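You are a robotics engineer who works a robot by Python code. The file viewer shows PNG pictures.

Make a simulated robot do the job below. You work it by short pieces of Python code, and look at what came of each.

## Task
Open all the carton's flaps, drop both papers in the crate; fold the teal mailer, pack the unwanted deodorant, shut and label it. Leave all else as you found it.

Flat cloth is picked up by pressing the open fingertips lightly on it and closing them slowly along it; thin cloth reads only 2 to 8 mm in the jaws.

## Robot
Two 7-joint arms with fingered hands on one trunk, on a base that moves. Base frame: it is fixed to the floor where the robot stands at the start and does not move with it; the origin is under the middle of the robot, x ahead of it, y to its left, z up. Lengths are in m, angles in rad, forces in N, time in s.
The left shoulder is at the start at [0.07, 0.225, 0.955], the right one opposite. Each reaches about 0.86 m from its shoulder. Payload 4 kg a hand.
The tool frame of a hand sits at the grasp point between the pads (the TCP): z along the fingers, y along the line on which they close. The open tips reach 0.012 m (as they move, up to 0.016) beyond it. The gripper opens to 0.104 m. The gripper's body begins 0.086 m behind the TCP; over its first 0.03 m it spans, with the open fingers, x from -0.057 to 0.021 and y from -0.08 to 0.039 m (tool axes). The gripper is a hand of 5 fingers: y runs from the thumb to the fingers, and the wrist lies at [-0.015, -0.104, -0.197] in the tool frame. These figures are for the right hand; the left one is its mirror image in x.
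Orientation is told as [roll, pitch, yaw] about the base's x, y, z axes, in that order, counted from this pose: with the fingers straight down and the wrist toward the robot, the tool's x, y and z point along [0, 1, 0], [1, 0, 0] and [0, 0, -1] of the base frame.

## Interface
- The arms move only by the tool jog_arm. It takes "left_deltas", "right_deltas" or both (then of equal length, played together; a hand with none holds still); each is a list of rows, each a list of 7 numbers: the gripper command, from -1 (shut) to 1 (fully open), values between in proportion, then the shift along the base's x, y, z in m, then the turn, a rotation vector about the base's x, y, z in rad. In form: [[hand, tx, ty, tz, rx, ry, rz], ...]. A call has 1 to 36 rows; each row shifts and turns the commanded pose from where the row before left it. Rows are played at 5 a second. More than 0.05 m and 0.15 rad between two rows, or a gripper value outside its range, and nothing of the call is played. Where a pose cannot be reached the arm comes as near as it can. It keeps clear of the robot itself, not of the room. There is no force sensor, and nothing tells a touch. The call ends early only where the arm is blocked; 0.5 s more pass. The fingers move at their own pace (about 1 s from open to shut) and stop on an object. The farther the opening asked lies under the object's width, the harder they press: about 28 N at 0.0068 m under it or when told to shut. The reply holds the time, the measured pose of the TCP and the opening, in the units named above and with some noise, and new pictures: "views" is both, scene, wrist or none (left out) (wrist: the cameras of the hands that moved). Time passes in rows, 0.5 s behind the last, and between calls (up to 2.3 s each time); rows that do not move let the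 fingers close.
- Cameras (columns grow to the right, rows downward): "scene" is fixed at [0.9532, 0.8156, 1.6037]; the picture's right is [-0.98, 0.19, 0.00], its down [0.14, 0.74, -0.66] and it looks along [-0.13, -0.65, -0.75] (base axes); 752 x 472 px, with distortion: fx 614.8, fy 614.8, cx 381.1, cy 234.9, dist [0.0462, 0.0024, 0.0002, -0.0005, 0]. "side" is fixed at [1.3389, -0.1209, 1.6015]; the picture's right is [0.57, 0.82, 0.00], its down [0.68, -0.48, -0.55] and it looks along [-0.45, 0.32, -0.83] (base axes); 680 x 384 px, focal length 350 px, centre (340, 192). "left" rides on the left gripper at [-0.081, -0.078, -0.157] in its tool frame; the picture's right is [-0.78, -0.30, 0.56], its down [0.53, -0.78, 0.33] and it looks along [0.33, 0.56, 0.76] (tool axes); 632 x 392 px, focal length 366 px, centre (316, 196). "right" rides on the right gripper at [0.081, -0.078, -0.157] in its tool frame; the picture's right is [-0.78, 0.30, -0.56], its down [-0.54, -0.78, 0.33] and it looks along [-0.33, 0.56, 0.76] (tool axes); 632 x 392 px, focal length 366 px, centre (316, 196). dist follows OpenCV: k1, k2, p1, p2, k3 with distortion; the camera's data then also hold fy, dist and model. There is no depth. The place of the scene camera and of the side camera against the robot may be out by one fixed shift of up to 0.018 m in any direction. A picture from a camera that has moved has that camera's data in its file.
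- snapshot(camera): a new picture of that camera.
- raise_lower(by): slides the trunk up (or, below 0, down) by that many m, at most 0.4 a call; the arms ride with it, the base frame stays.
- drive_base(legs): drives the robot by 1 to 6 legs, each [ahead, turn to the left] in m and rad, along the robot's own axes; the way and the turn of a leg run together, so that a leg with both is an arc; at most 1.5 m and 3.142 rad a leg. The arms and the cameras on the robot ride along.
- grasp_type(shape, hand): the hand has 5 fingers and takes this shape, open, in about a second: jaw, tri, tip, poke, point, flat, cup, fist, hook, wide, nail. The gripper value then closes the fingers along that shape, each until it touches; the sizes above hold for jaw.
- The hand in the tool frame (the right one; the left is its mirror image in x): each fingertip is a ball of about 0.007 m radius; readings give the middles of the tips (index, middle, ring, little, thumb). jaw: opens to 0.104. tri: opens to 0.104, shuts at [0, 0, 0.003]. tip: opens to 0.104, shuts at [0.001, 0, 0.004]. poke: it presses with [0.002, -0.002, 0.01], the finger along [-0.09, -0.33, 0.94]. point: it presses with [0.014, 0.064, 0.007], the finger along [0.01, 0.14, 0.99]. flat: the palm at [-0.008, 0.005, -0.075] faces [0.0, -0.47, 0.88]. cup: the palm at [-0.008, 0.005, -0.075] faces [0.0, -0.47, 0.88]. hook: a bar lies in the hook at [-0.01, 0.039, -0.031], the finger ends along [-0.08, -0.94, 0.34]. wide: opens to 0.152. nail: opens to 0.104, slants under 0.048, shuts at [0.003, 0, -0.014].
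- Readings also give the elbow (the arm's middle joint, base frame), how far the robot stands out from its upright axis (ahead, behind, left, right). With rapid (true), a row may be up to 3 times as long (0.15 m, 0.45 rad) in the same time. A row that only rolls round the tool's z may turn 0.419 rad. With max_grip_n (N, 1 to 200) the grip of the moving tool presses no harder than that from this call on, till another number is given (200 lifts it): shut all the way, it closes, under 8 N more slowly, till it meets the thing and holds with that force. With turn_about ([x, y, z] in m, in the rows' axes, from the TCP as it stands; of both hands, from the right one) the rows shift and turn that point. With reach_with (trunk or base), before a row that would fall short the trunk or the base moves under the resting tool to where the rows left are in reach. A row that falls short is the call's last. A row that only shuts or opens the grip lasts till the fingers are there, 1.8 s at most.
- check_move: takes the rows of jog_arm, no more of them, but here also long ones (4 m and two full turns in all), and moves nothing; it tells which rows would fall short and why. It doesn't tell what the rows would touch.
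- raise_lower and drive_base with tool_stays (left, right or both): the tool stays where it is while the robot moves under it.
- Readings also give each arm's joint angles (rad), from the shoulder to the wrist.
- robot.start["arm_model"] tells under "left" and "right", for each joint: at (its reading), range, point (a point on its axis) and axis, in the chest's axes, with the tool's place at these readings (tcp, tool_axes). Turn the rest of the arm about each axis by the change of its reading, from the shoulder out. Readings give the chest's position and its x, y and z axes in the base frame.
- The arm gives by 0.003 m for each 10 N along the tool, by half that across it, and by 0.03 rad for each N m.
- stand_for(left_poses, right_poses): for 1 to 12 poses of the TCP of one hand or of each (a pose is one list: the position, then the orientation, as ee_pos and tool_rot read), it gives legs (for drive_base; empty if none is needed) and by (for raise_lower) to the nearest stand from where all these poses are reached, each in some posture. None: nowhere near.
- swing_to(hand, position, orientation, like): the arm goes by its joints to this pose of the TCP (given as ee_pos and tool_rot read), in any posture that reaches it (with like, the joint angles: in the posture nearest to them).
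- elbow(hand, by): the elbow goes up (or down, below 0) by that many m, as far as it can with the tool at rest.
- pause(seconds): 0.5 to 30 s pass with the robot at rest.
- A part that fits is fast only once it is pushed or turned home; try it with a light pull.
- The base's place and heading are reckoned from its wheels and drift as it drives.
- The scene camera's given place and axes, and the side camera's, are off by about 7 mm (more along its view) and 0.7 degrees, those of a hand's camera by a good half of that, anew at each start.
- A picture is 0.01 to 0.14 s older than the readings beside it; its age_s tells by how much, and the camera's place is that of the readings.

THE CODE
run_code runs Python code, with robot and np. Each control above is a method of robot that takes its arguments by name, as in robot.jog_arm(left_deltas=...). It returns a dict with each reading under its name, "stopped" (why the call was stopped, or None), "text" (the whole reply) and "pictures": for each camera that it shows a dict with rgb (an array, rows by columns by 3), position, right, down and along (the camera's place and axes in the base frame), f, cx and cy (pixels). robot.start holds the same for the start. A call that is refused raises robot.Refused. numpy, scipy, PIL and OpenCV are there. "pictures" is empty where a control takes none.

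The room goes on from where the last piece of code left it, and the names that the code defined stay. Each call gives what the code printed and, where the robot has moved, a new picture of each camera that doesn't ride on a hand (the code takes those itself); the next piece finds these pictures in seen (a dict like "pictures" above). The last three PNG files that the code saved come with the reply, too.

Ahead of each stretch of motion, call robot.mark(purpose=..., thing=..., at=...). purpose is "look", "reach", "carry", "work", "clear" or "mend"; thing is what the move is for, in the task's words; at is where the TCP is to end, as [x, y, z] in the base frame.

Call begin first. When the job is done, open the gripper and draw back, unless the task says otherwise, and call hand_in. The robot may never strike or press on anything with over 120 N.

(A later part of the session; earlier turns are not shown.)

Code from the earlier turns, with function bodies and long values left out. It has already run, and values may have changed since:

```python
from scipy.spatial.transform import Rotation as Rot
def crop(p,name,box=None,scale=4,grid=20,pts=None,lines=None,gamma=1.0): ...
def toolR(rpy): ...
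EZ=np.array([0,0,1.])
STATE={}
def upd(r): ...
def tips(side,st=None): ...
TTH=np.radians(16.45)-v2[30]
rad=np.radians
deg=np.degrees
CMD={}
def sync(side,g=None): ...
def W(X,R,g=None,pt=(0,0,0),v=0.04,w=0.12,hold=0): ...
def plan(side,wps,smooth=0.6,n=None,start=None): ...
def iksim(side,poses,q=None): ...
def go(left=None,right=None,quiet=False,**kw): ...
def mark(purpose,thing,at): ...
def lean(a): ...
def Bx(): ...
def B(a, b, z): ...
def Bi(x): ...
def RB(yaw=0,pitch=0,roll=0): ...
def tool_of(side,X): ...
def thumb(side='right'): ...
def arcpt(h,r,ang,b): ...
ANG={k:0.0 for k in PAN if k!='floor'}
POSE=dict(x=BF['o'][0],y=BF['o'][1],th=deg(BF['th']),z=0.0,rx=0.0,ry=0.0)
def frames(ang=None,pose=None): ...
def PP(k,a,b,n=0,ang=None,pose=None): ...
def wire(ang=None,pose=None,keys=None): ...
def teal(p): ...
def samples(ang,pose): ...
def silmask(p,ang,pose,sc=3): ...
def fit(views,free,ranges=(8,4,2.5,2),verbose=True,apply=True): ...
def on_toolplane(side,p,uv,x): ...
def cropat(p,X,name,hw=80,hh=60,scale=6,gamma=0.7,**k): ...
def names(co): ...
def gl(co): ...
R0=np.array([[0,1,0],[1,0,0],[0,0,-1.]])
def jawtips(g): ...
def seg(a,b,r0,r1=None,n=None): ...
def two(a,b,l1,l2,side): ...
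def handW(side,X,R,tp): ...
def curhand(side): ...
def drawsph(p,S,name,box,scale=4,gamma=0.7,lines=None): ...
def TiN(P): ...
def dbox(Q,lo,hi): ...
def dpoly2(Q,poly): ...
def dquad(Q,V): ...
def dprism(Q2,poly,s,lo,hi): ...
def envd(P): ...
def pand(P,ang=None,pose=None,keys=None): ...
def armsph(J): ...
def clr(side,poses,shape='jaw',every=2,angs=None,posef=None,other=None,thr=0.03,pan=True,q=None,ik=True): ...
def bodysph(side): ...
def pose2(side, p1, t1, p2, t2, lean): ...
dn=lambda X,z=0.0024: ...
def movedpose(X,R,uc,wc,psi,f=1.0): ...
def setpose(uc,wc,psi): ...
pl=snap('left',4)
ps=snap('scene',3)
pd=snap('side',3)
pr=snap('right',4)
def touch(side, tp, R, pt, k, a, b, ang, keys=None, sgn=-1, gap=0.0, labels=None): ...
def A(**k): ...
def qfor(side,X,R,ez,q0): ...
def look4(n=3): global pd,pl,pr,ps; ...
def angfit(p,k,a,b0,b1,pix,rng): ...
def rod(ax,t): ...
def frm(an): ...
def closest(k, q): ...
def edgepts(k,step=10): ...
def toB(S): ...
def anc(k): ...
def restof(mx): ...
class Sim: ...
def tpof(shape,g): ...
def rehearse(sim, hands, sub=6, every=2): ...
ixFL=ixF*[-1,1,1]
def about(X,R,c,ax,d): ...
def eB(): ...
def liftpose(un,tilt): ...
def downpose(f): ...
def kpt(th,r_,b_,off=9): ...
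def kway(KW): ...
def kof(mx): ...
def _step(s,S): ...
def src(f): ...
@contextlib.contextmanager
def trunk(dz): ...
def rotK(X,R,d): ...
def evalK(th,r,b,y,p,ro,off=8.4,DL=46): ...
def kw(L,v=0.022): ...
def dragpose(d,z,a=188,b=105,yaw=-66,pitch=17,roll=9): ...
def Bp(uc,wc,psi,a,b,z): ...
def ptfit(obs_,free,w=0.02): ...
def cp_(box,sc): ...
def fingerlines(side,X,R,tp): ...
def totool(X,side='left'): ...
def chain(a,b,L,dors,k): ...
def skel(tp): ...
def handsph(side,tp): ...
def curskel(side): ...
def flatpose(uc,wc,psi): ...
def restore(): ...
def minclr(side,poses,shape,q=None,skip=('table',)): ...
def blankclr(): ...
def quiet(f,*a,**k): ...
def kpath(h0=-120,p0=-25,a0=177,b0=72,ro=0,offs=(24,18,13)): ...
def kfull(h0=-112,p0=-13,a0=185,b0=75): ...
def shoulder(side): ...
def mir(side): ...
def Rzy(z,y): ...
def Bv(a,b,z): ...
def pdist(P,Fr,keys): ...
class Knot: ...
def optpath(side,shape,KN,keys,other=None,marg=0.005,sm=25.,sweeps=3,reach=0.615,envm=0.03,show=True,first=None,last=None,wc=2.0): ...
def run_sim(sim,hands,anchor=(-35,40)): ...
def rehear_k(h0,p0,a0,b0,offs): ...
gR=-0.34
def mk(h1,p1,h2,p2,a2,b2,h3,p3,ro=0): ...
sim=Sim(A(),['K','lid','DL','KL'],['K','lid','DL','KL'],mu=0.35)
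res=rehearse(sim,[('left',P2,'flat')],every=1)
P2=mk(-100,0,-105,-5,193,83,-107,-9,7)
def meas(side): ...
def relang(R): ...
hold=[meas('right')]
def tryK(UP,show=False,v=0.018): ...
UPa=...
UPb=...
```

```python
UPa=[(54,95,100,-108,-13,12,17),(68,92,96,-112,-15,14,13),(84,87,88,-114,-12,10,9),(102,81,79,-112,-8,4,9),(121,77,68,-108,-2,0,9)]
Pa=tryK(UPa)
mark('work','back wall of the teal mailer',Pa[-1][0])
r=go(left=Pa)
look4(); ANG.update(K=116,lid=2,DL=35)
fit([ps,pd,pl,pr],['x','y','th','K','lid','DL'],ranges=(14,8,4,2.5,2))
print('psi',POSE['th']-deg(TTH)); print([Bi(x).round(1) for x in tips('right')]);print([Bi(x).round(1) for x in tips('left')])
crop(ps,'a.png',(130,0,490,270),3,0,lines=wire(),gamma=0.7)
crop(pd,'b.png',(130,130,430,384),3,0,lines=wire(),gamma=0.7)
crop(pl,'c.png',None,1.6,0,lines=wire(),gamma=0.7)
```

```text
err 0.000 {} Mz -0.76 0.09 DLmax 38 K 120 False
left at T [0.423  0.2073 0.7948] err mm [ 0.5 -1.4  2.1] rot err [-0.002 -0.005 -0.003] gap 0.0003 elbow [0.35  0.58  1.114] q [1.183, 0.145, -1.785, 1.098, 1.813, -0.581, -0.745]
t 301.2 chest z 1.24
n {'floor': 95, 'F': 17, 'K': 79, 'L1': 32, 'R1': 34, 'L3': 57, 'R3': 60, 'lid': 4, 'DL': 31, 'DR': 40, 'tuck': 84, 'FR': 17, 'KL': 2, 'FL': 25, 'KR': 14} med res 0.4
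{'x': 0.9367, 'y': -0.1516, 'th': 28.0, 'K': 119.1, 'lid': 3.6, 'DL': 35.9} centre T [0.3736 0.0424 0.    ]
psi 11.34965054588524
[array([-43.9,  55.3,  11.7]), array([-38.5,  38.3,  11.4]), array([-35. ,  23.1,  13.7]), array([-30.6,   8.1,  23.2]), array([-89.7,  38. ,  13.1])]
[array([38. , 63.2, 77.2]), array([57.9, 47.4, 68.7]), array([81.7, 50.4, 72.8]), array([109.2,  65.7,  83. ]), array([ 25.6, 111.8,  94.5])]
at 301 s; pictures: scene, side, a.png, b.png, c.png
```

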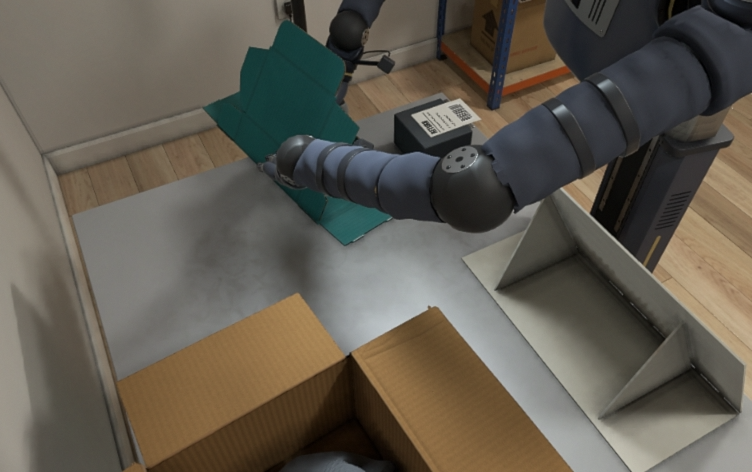

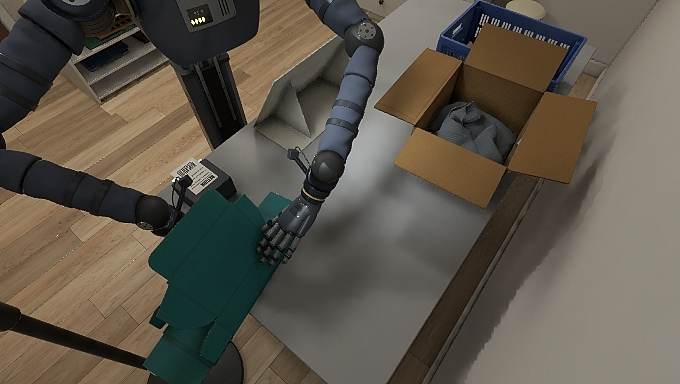

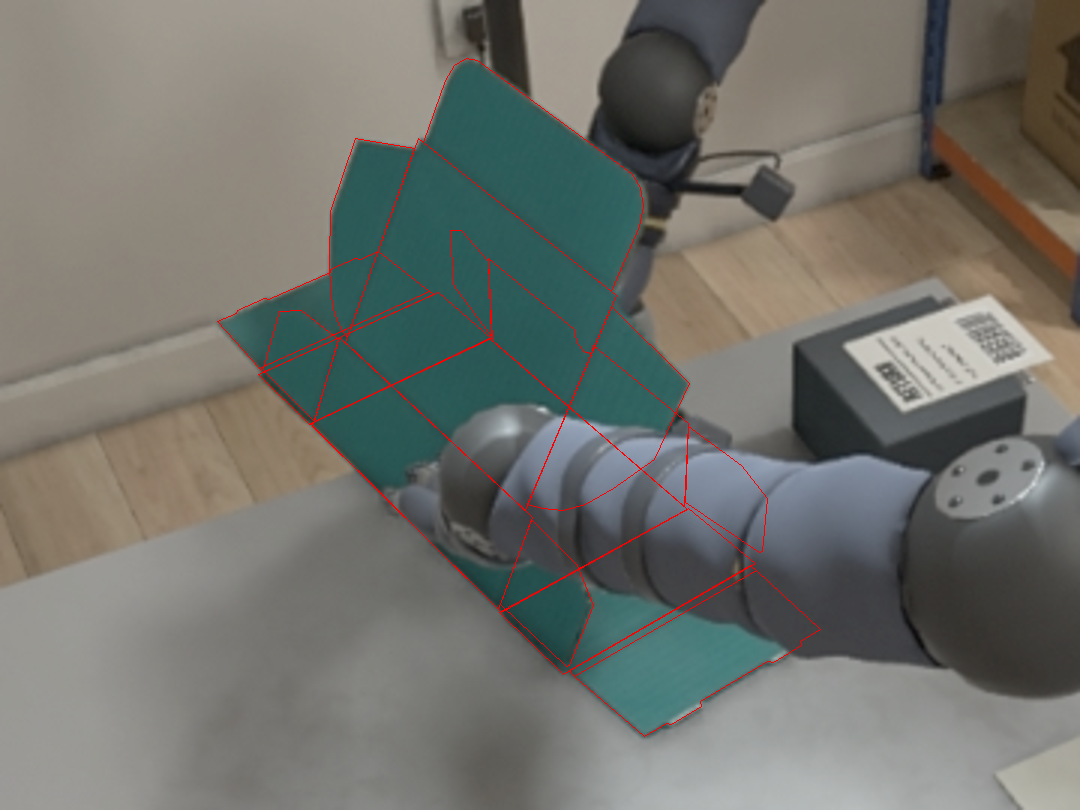

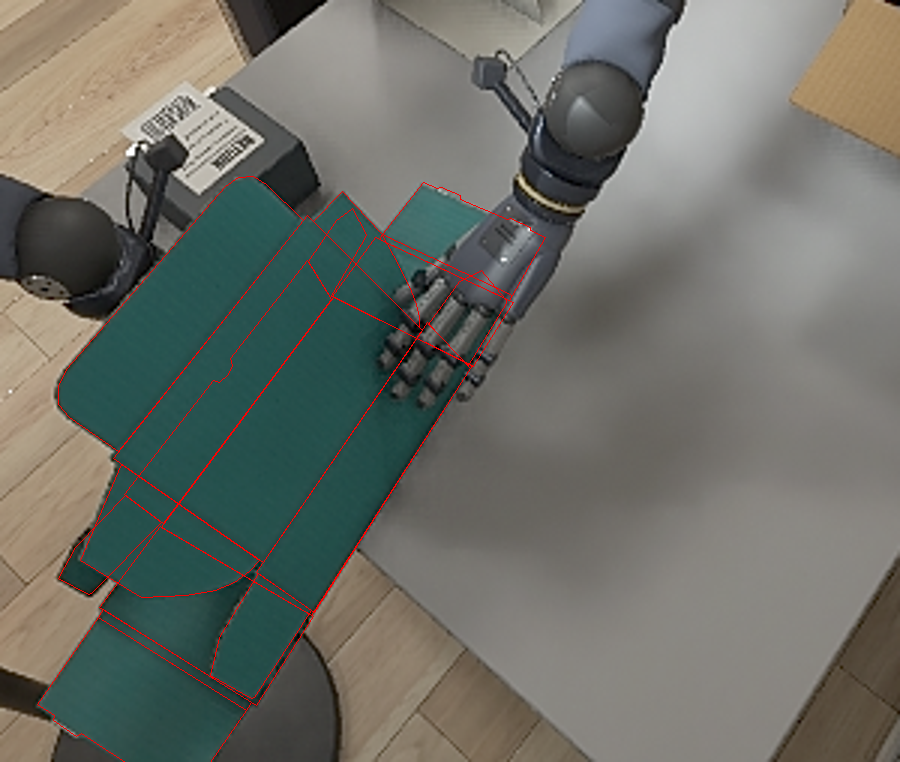

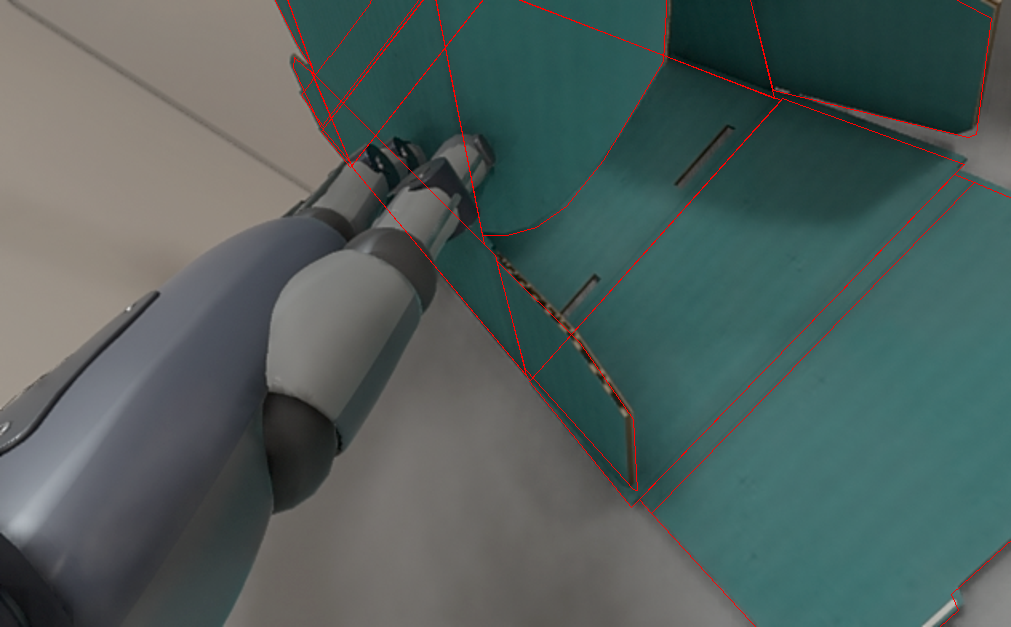

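```python
hold=[meas('right')]
def tryK2(UP,v=0.012):
    P2=plan('left',kw(UP,v),smooth=0.4); e,b,o=minclr('left',P2,'flat')
    sim=Sim(A(),['K','lid','DL','KL'],['K','lid','DL','KL','tuck'],mu=0.3,kc=3.0); sim.rest.update(K=59,lid=0,DL=35); sim.mx={'K':119,'lid':5,'DL':68,'KL':0}
    res,txt=quiet(rehearse,sim,[('left',[meas('left')]+P2,'flat'),('right',hold,'jaw')],every=1)
    print('err %.3f'%e,b); print(txt); return P2,res
Pa,res=tryK2([(133,66,60,-114,2,0,8.4),(146,58,54,-120,4,0,8.4),(157,55,52,-122,4,0,8.4)])
clr('left',Pa,'flat',every=2,angs=res[1:],thr=0.03,other=bodysph('right'))
```

```text
err 0.000 {}
0 K 119 lid 3 DL 36 KL 2 | F [-4  0 -3] lid/Lindex 4, DL/Lthumb 1
1 K 121 lid 2 DL 35 KL 2 | F [-4  0 -4] lid/Lindex 6
2 K 128 lid 0 DL 35 KL 2 | F [-3 -1 -5] K/Lindex 3, lid/Lindex 4
3 K 134 lid -5 DL 35 KL 2 | F [-6 -1 -6] K/Lindex 7, lid/Lindex 3, tuck/Rwrist 1
4 K 141 lid -15 DL 35 KL 2 | F [ -5  -3 -12] K/Lindex 17, K/Lmiddle 1, lid/Rpalm 4
5 K 150 lid -31 DL 35 KL 2 | F [ -7  -6 -24] K/Lindex 18, K/Lmiddle 13, lid/Rpalm 6
6 K 152 lid -35 DL 35 KL 2 | F [-10  -8 -31] K/Lindex 20, K/Lmiddle 19, lid/Rpalm 6
rest {'K': 82, 'lid': 0, 'DL': 35, 'KL': 2}

0 [0.424 0.208 0.791] q [ 1.18  0.13 -1.78  1.07  1.83 -0.61 -0.77] | K/index 2, lid/index -2, DL/thumb 0
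2 [0.431 0.197 0.78 ] q [ 1.15  0.   -1.74  0.84  1.89 -0.76 -0.99] | K/index -2, lid/index -1, DL/thumb 5
4 [0.435 0.186 0.764] q [ 1.11 -0.14 -1.69  0.56  1.94 -0.89 -1.24] | K/index -4, lid/index 5, other/index 24
5 [0.435 0.185 0.761] q [ 1.1  -0.16 -1.68  0.53  1.95 -0.89 -1.26] | K/index -5, lid/index 5, other/index 24
at 301 s; pictures: none, as the robot has not moved
```

```python
mark('work','back wall of the teal mailer',Pa[-1][0])
r=go(left=Pa)
look4(); ANG.update(K=150,lid=-31,DL=35)
fit([ps,pd,pl,pr],['x','y','th','K','lid','DL'],ranges=(14,8,4,2.5,2))
print('psi',POSE['th']-deg(TTH)); print([Bi(x).round(1) for x in tips('right')]);print([Bi(x).round(1) for x in tips('left')])
crop(ps,'a.png',(130,0,490,270),3,0,lines=wire(),gamma=0.7)
crop(pd,'b.png',(130,130,430,384),3,0,lines=wire(),gamma=0.7)
crop(pl,'c.png',None,1.6,0,lines=wire(),gamma=0.7)
```

```text
left at T [0.4384 0.1857 0.7703] err mm [3.3 1.4 9. ] rot err [-0.058  0.004  0.002] gap 0.0003 elbow [0.315 0.498 1.091] q [1.093, -0.122, -1.627, 0.564, 1.962, -0.899, -1.302]
t 303.1 chest z 1.2408
n {'floor': 72, 'K': 49, 'L1': 20, 'R1': 26, 'L3': 65, 'R3': 54, 'lid': 4, 'DL': 28, 'DR': 41, 'tuck': 73, 'FL': 21, 'FR': 13, 'F': 15} med res 0.4
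{'x': 0.9357, 'y': -0.1519, 'th': 28.1, 'K': 142.1, 'lid': -17.2, 'DL': 34.4} centre T [0.3725 0.0424 0.    ]
psi 11.393790925316903
[array([-41.2,  54.8,  12. ]), array([-38.2,  39.1,  11.1]), array([-33.9,  23.5,  13.9]), array([-29.6,   8.5,  23.5]), array([-88.6,  38.5,  13.2])]
[array([32.4, 49.8, 46.1]), array([45.2, 30.5, 38.8]), array([68.9, 27.6, 43.3]), array([99. , 35.4, 54.5]), array([28.6, 99.6, 67.4])]
at 303 s; pictures: scene, side, a.png, b.png, c.png
```

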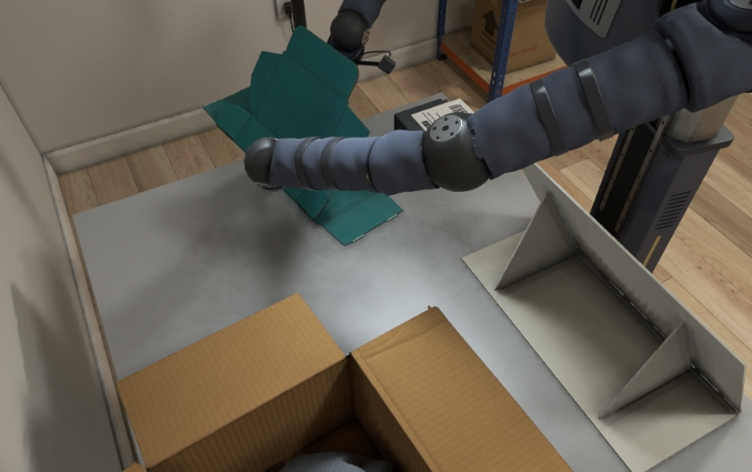

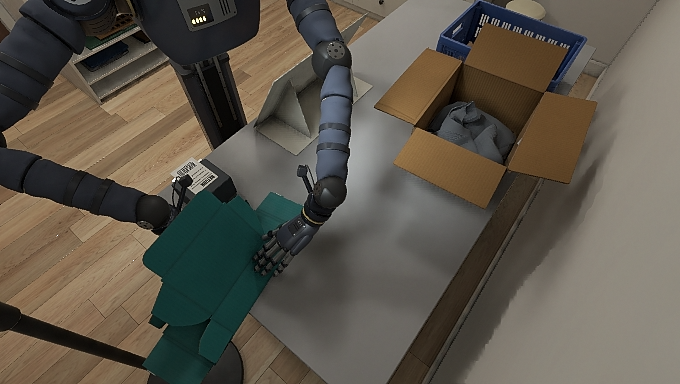

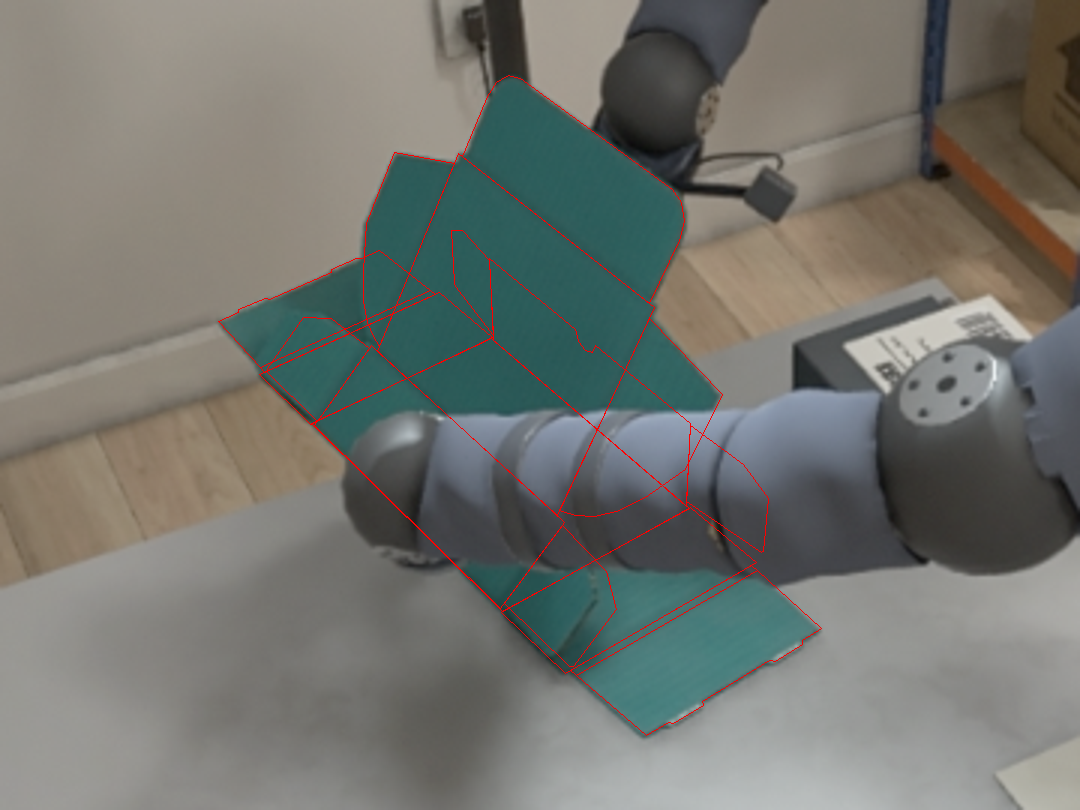

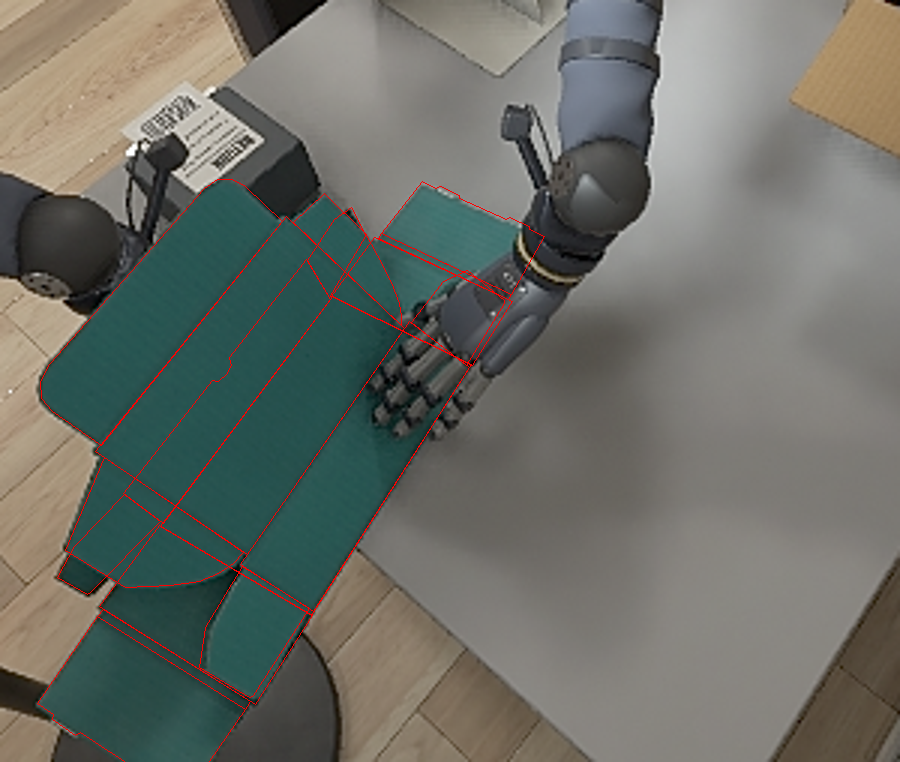

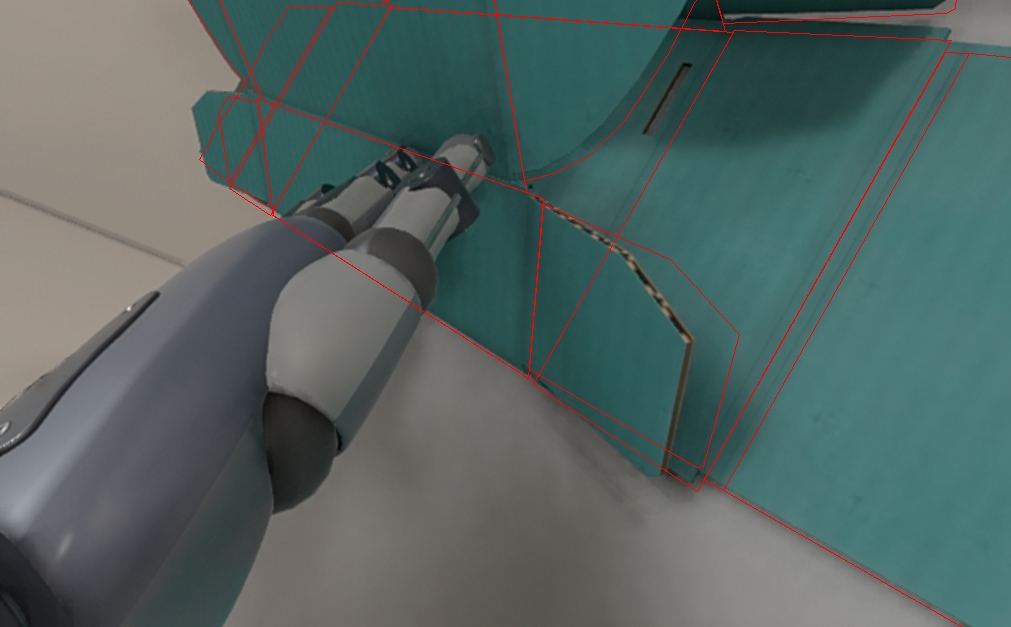

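```python
ANG.update(KL=-12,KR=-12)
fit([ps,pd,pl,pr],['x','y','th','K','lid','DL','KL','KR'],ranges=(14,8,4,2.5,2))
Xn=CMD['left'][0]+Bv(-0.012,0,-0.011)
Pa=plan('left',[W(Xn,Rot.from_rotvec(Bv(1,0,0)*rad(2)).as_matrix()@CMD['left'][1],v=0.008)],smooth=0.3)
mark('work','back wall of the teal mailer',Pa[-1][0])
r=go(left=Pa)
look4(); ANG.update(K=148,lid=-27,KL=-20,KR=-20)
fit([ps,pd,pl,pr],['x','y','th','K','lid','DL','KL','KR'],ranges=(14,8,4,2.5,2))
print([Bi(x).round(1) for x in tips('left')])
crop(pl,'c.png',None,1.6,0,lines=wire(),gamma=0.7)
```

```text
n {'floor': 71, 'K': 49, 'KL': 9, 'KR': 15, 'L1': 19, 'R1': 25, 'L3': 65, 'R3': 53, 'lid': 4, 'DL': 28, 'DR': 41, 'tuck': 72, 'FL': 21, 'FR': 13, 'F': 15} med res 0.39
{'x': 0.9357, 'y': -0.1518, 'th': 28.1, 'K': 142.0, 'lid': -17.0, 'DL': 34.5, 'KL': -11.6, 'KR': -12.4} centre T [0.3725 0.0425 0.    ]
left at T [0.4315 0.1875 0.7638] err mm [ 6.7  6.8 13.5] rot err [-0.091  0.004  0.016] gap 0.0003 elbow [0.312 0.496 1.086] q [1.075, -0.136, -1.618, 0.538, 1.96, -0.901, -1.3]
t 304.4 chest z 1.2415
n {'floor': 84, 'K': 64, 'KL': 15, 'KR': 32, 'L1': 29, 'R1': 30, 'L3': 77, 'R3': 48, 'lid': 4, 'DL': 28, 'DR': 39, 'tuck': 81, 'FL': 25, 'FR': 14, 'F': 15} med res 0.39
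{'x': 0.9362, 'y': -0.1517, 'th': 28.0, 'K': 146.4, 'lid': -25.6, 'DL': 35.1, 'KL': -23.0, 'KR': -21.9} centre T [0.3731 0.0425 0.    ]
[array([26.1, 49. , 42.5]), array([38.8, 32.1, 34.4]), array([63.6, 30.4, 36.7]), array([94. , 37.4, 47.1]), array([ 22.7, 101.7,  61.8])]
at 304 s; pictures: scene, side, c.png
```

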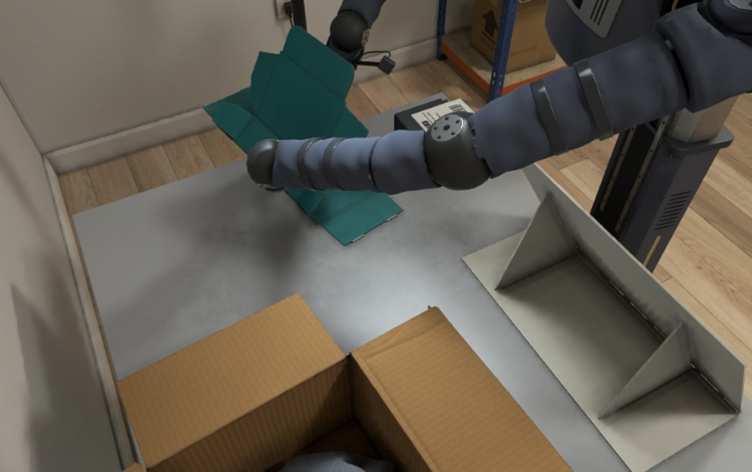

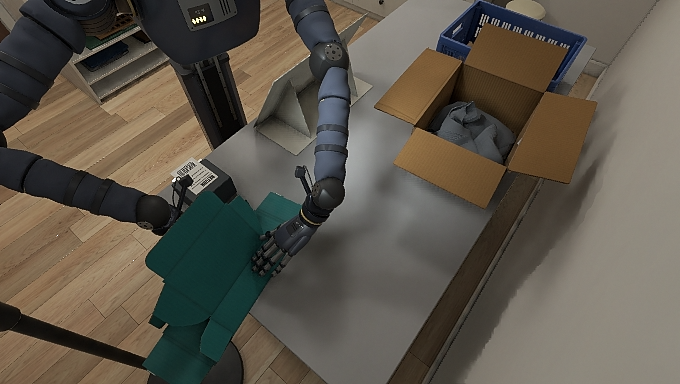

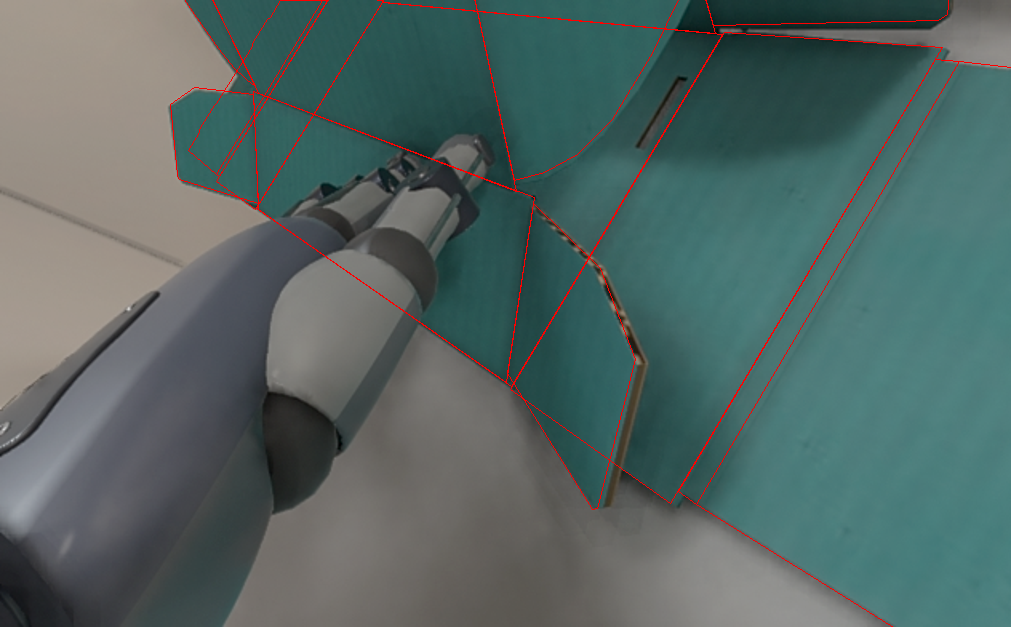

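```python
Xn=CMD['left'][0]+Bv(-0.008,-0.002,-0.013)
Pa=plan('left',[W(Xn,Rot.from_rotvec(Bv(1,0,0)*rad(1.5)).as_matrix()@CMD['left'][1],v=0.008)],smooth=0.3)
print(max(o[2] for o in iksim('left',Pa)))
mark('work','back wall of the teal mailer',Pa[-1][0])
r=go(left=Pa)
look4(); ANG.update(K=150,lid=-32,KL=-32,KR=-32)
fit([ps,pd,pl,pr],['x','y','th','K','lid','DL','KL','KR'],ranges=(14,8,4,2.5,2))
print([Bi(x).round(1) for x in tips('left')])
crop(pl,'c.png',None,1.6,0,lines=wire(),gamma=0.7)
```

```text
0.00019220422668507465
left at T [0.4325 0.1841 0.7575] err mm [14.8  9.3 20.2] rot err [-0.141 -0.006  0.03 ] gap 0.0003 elbow [0.303 0.488 1.081] q [1.052, -0.162, -1.587, 0.473, 1.979, -0.904, -1.353]
t 305.7 chest z 1.2409
n {'floor': 77, 'K': 59, 'KL': 12, 'KR': 32, 'L1': 18, 'R1': 30, 'L3': 76, 'R3': 51, 'lid': 4, 'DL': 28, 'DR': 32, 'tuck': 81, 'FL': 27, 'FR': 14, 'F': 15} med res 0.5
{'x': 0.9339, 'y': -0.1561, 'th': 27.0, 'K': 149.5, 'lid': -30.4, 'DL': 32.6, 'KL': -26.8, 'KR': -27.5} centre T [0.3697 0.0389 0.    ]
[array([29.3, 48.1, 41.3]), array([43.7, 32.4, 32.3]), array([69.1, 31.1, 32.9]), array([99.4, 39.3, 42.7]), array([ 26.4, 101.7,  57.1])]
at 306 s; pictures: scene, side, c.png
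```

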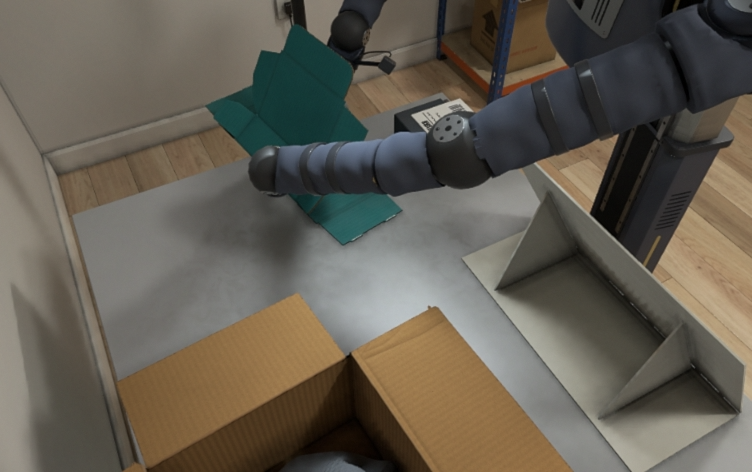

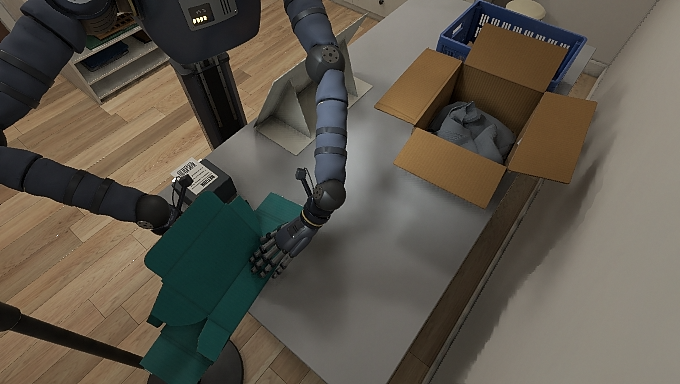

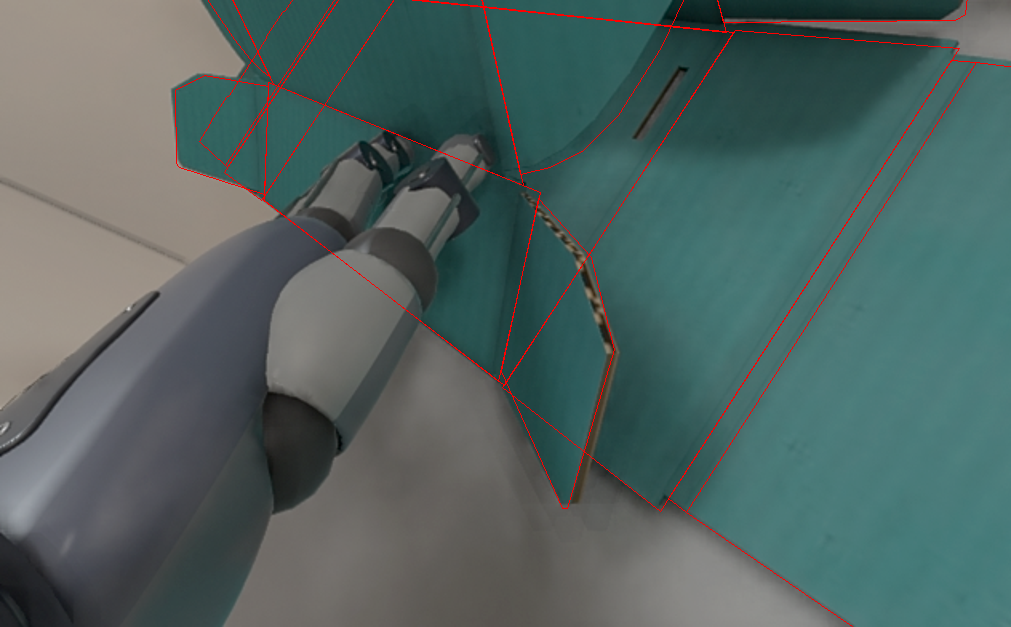

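```python
print(relang(CMD['left'][1]),Bi(CMD['left'][0]+CMD['left'][1]@ixFL))
hold=[meas('right')]
RW=[W(B(38,52,52),RB(-117,4,0),pt=ixFL,v=0.03),W(B(78,66,76),RB(-104,0,0),pt=ixFL,v=0.03),W(B(128,88,74),RB(-94,0,0),pt=ixFL,v=0.035),W(B(158,218,42),RB(-90,0,0),v=0.035)]
Pa=plan('left',RW); e,b,o=minclr('left',Pa,'flat'); print(len(Pa),e,b)
sim=Sim(A(),['K','lid','DL','KL'],['K','lid','DL','KL','tuck'],mu=0.3,kc=3.0); sim.rest.update(K=81,lid=-8,DL=35,KL=-13); sim.mx={'K':149,'lid':30,'DL':68,'KL':27}
res=rehearse(sim,[('left',[meas('left')]+Pa[2:],'flat'),('right',hold,'jaw')],every=1)
AR=A(K=80,lid=-8,KL=-13,KR=-13,DL=35)
clr('left',[Pa[-1]],'flat',angs=AR,thr=0.03); clr('left',[Pa[-1]],'jaw',angs=AR,thr=0.03)
```

```text
[-121.1    7.    -1.9] [10.2811 51.8572  1.7473]
9 0.00012361819629969087 {}
0 K 146 lid -27 DL 35 KL -13 | F [ -6   0 -12] K/Lindex 13, K/Lmiddle 3, lid/Rpalm 4
1 K 136 lid -8 DL 35 KL -13 | F [-5  0 -3] K/Lindex 6
2 K 115 lid 4 DL 35 KL -13 | F [-2  1 -1] lid/Lthumb 1, DL/Lthumb 1
3 K 102 lid 3 DL 35 KL -13 | F [-1 -1  0] lid/Lthumb 1, DL/Lthumb 1
4 K 84 lid 0 DL 36 KL -13 | F [0 0 0] 
5 K 81 lid 0 DL 35 KL -13 | F [0 0 0] 
6 K 81 lid 0 DL 35 KL -13 | F [0 0 0] 
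7 K 81 lid 0 DL 35 KL -13 | F [0 0 0] 
rest {'K': 81, 'lid': 0, 'DL': 35, 'KL': -13}
0 [0.486 0.282 0.792] q [ 1.27  0.27 -1.93  1.15  1.77 -0.45 -0.44] | 
0 [0.486 0.282 0.792] q [ 1.27  0.27 -1.93  1.15  1.77 -0.45 -0.44] |
at 306 s; pictures: none, as the robot has not moved
```

```python
mark('clear','back wall of the teal mailer',Pa[-1][0])
r=go(left=Pa)
mark('reach','back left ear of the teal mailer',Pa[-1][0])
r=upd(robot.grasp_type(shape='jaw',hand='left')); sync('left',1.0)
look4(); ANG.update(K=80,lid=-8,KL=-12,KR=-12,DL=35)
fit([ps,pd,pl,pr],['x','y','th','K','lid','DL','KL','KR','F','FL','FR'],ranges=(14,8,4,2.5,2))
print('psi',POSE['th']-deg(TTH)); print([Bi(x).round(1) for x in tips('right')]);print([Bi(x).round(1) for x in tips('left')])
crop(ps,'a.png',(130,0,490,270),3,0,lines=wire(),gamma=0.7)
crop(pd,'b.png',(130,130,430,384),3,0,lines=wire(),gamma=0.7)
crop(pl,'c.png',None,1.6,0,lines=wire(),gamma=0.7)
```

```text
left at T [0.487  0.2806 0.7916] err mm [ 1.2 -0.8 -0.4] rot err [ 0.002 -0.006 -0.008] gap 0.0003 elbow [0.356 0.634 1.12 ] q [1.208, 0.305, -1.799, 1.159, 1.646, -0.517, -0.433]
t 308.7 chest z 1.2405
n {'floor': 43, 'F': 36, 'K': 34, 'FL': 39, 'KR': 30, 'R1': 14, 'L3': 62, 'R3': 30, 'tuck': 2, 'FR': 23, 'KL': 31, 'L1': 18, 'DL': 8, 'lid': 1} med res 0.43
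{'x': 0.9337, 'y': -0.1554, 'th': 27.1, 'K': 73.4, 'lid': 43.2, 'DL': 35.2, 'KL': -5.9, 'KR': -9.0, 'F': 85.8, 'FL': -7.3, 'FR': -9.5} centre T [0.3696 0.0396 0.    ]
psi 10.401253832612927
[array([-39.8,  56.8,  11. ]), array([-37.6,  41. ,   9.9]), array([-32. ,  25.8,  12.9]), array([-26.5,  10.2,  22.3]), array([-86.2,  39.1,  12.3])]
[array([151.9, 155.9,  39.1]), array([169.5, 154.3,  38.5]), array([185.9, 151.9,  42.4]), array([203. , 155.4,  64.2]), array([150.1, 265.2,  36.8])]
at 311 s; pictures: scene, side, a.png, b.png, c.png
```

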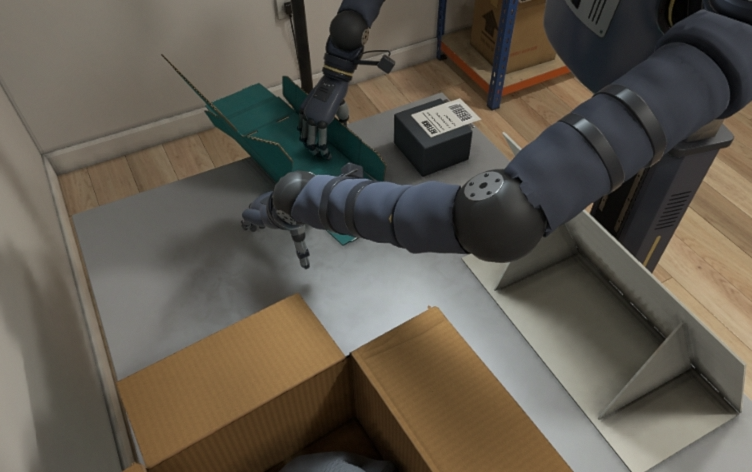

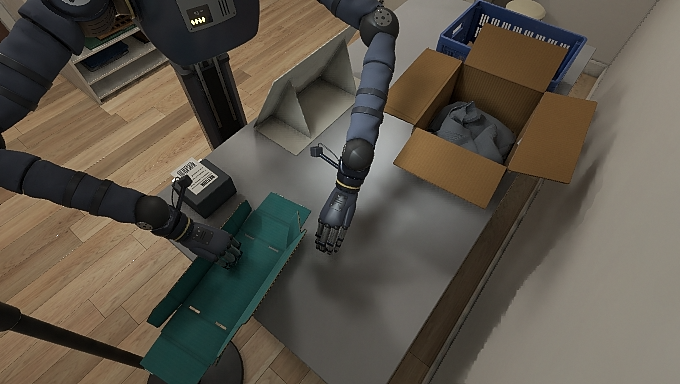

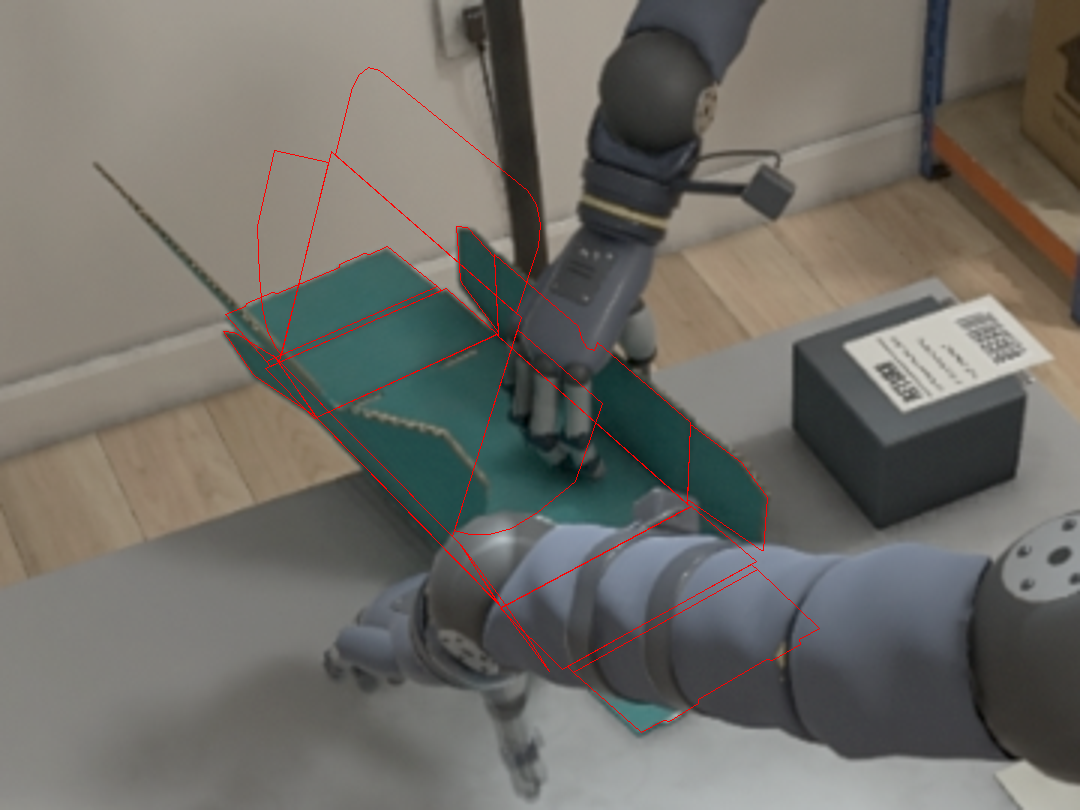

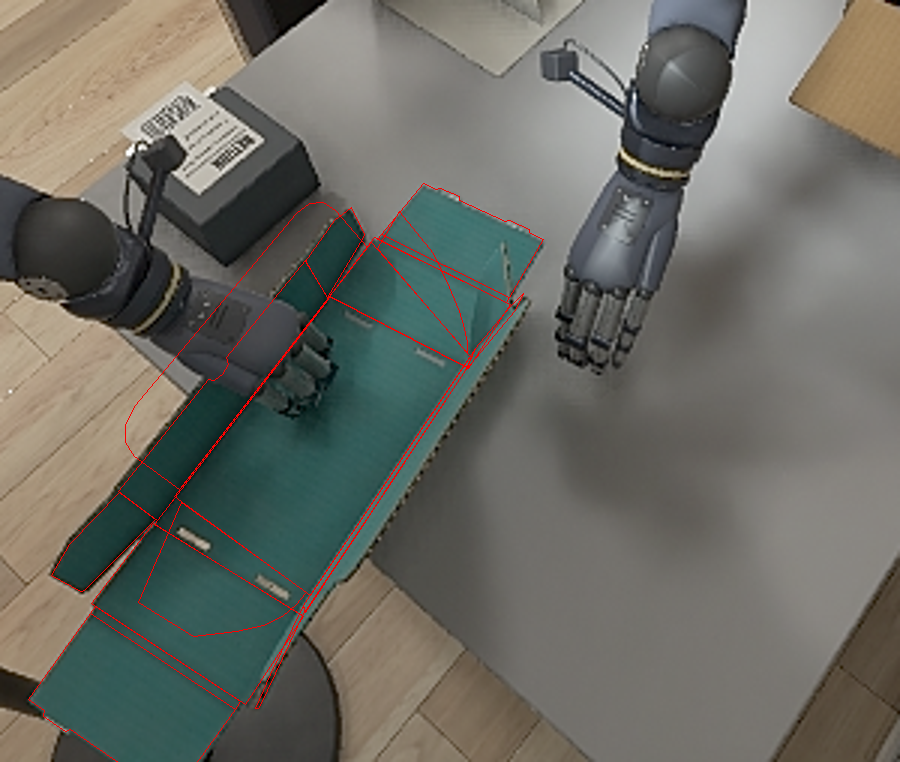

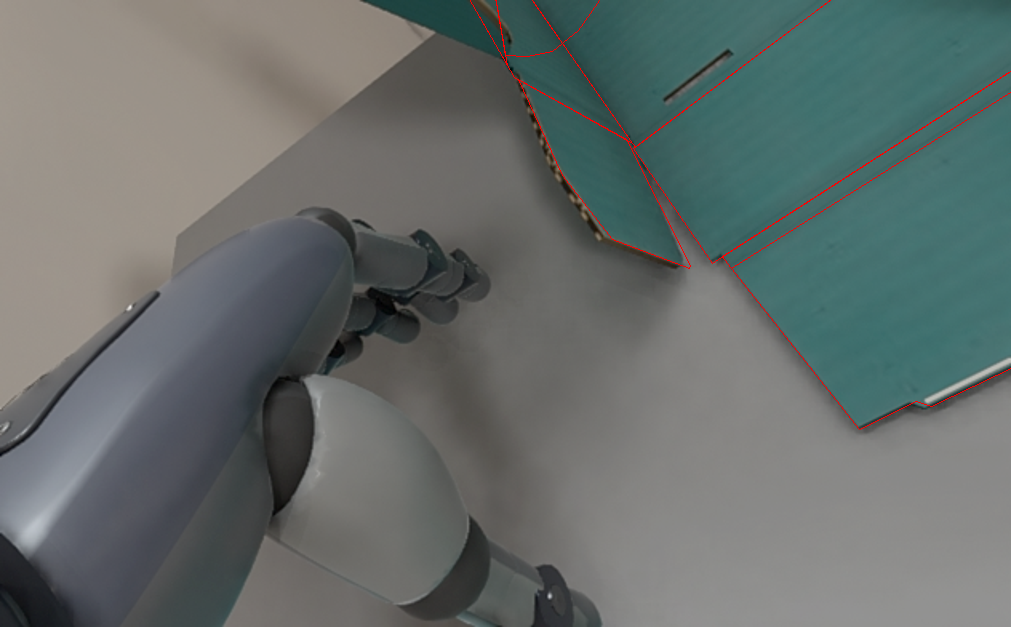

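```python
ANG.update(K=74,lid=-12,DL=35)
s_=cp_((130,0),3); d_=cp_((130,130),3)
ob=[(ps,'tuck',350,-78,s_(95,163)),(ps,'DL',260,164,s_(447,432)),(ps,'DL',208,164,s_(486,485)),(ps,'lid',287,105,s_(340,408)),(pd,'DL',260,164,d_(503,244)),(pd,'DL',208,164,d_(511,300)),(ps,'KR',124,-183,s_(225,332))]
ptfit(ob,['K','lid','DL'])
fit([ps,pd,pl,pr],['x','y','th','K','lid','DL','KL','KR','F','FL','FR','L1'],ranges=(5,3,2.5,2))
print(np.array(STATE['left_fingertips'])*1e3, STATE['left_finger_gap'])
crop(ps,'a.png',(130,0,490,270),3,0,lines=wire(),gamma=0.7)
crop(pr,'b.png',None,1.6,0,lines=wire(),gamma=0.7)
crop(pl,'c.png',None,1.6,0,lines=wire()+curskel('left'),gamma=0.7)
```

```text
res [ 1.4  1.   0.7  0.6  0.4  0.   4.7  2.2  0.3  0.5  7.7 12.2  1.3  0.4]
{'K': 71.5987, 'lid': -4.5109, 'DL': 34.8248}
n {'floor': 42, 'F': 60, 'K': 28, 'FL': 50, 'FR': 44, 'KR': 25, 'R1': 15, 'L3': 63, 'R3': 54, 'DR': 15, 'tuck': 41, 'KL': 32, 'L1': 13, 'lid': 15, 'DL': 8} med res 0.32
{'x': 0.9342, 'y': -0.1563, 'th': 27.1, 'K': 74.3, 'lid': -7.8, 'DL': 36.4, 'KL': -6.9, 'KR': -9.2, 'F': 85.5, 'FL': -7.1, 'FR': -9.9, 'L1': -0.4} centre T [0.3698 0.0386 0.    ]
[[ -6.3  59.8   2.4]
 [ 11.3  61.3   3.1]
 [ 27.7  63.5  -0.7]
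 [ 44.9  59.9 -22.4]
 [ -9.2 -49.5   4.6]] 0.0977
at 311 s; pictures: a.png, b.png, c.png
```

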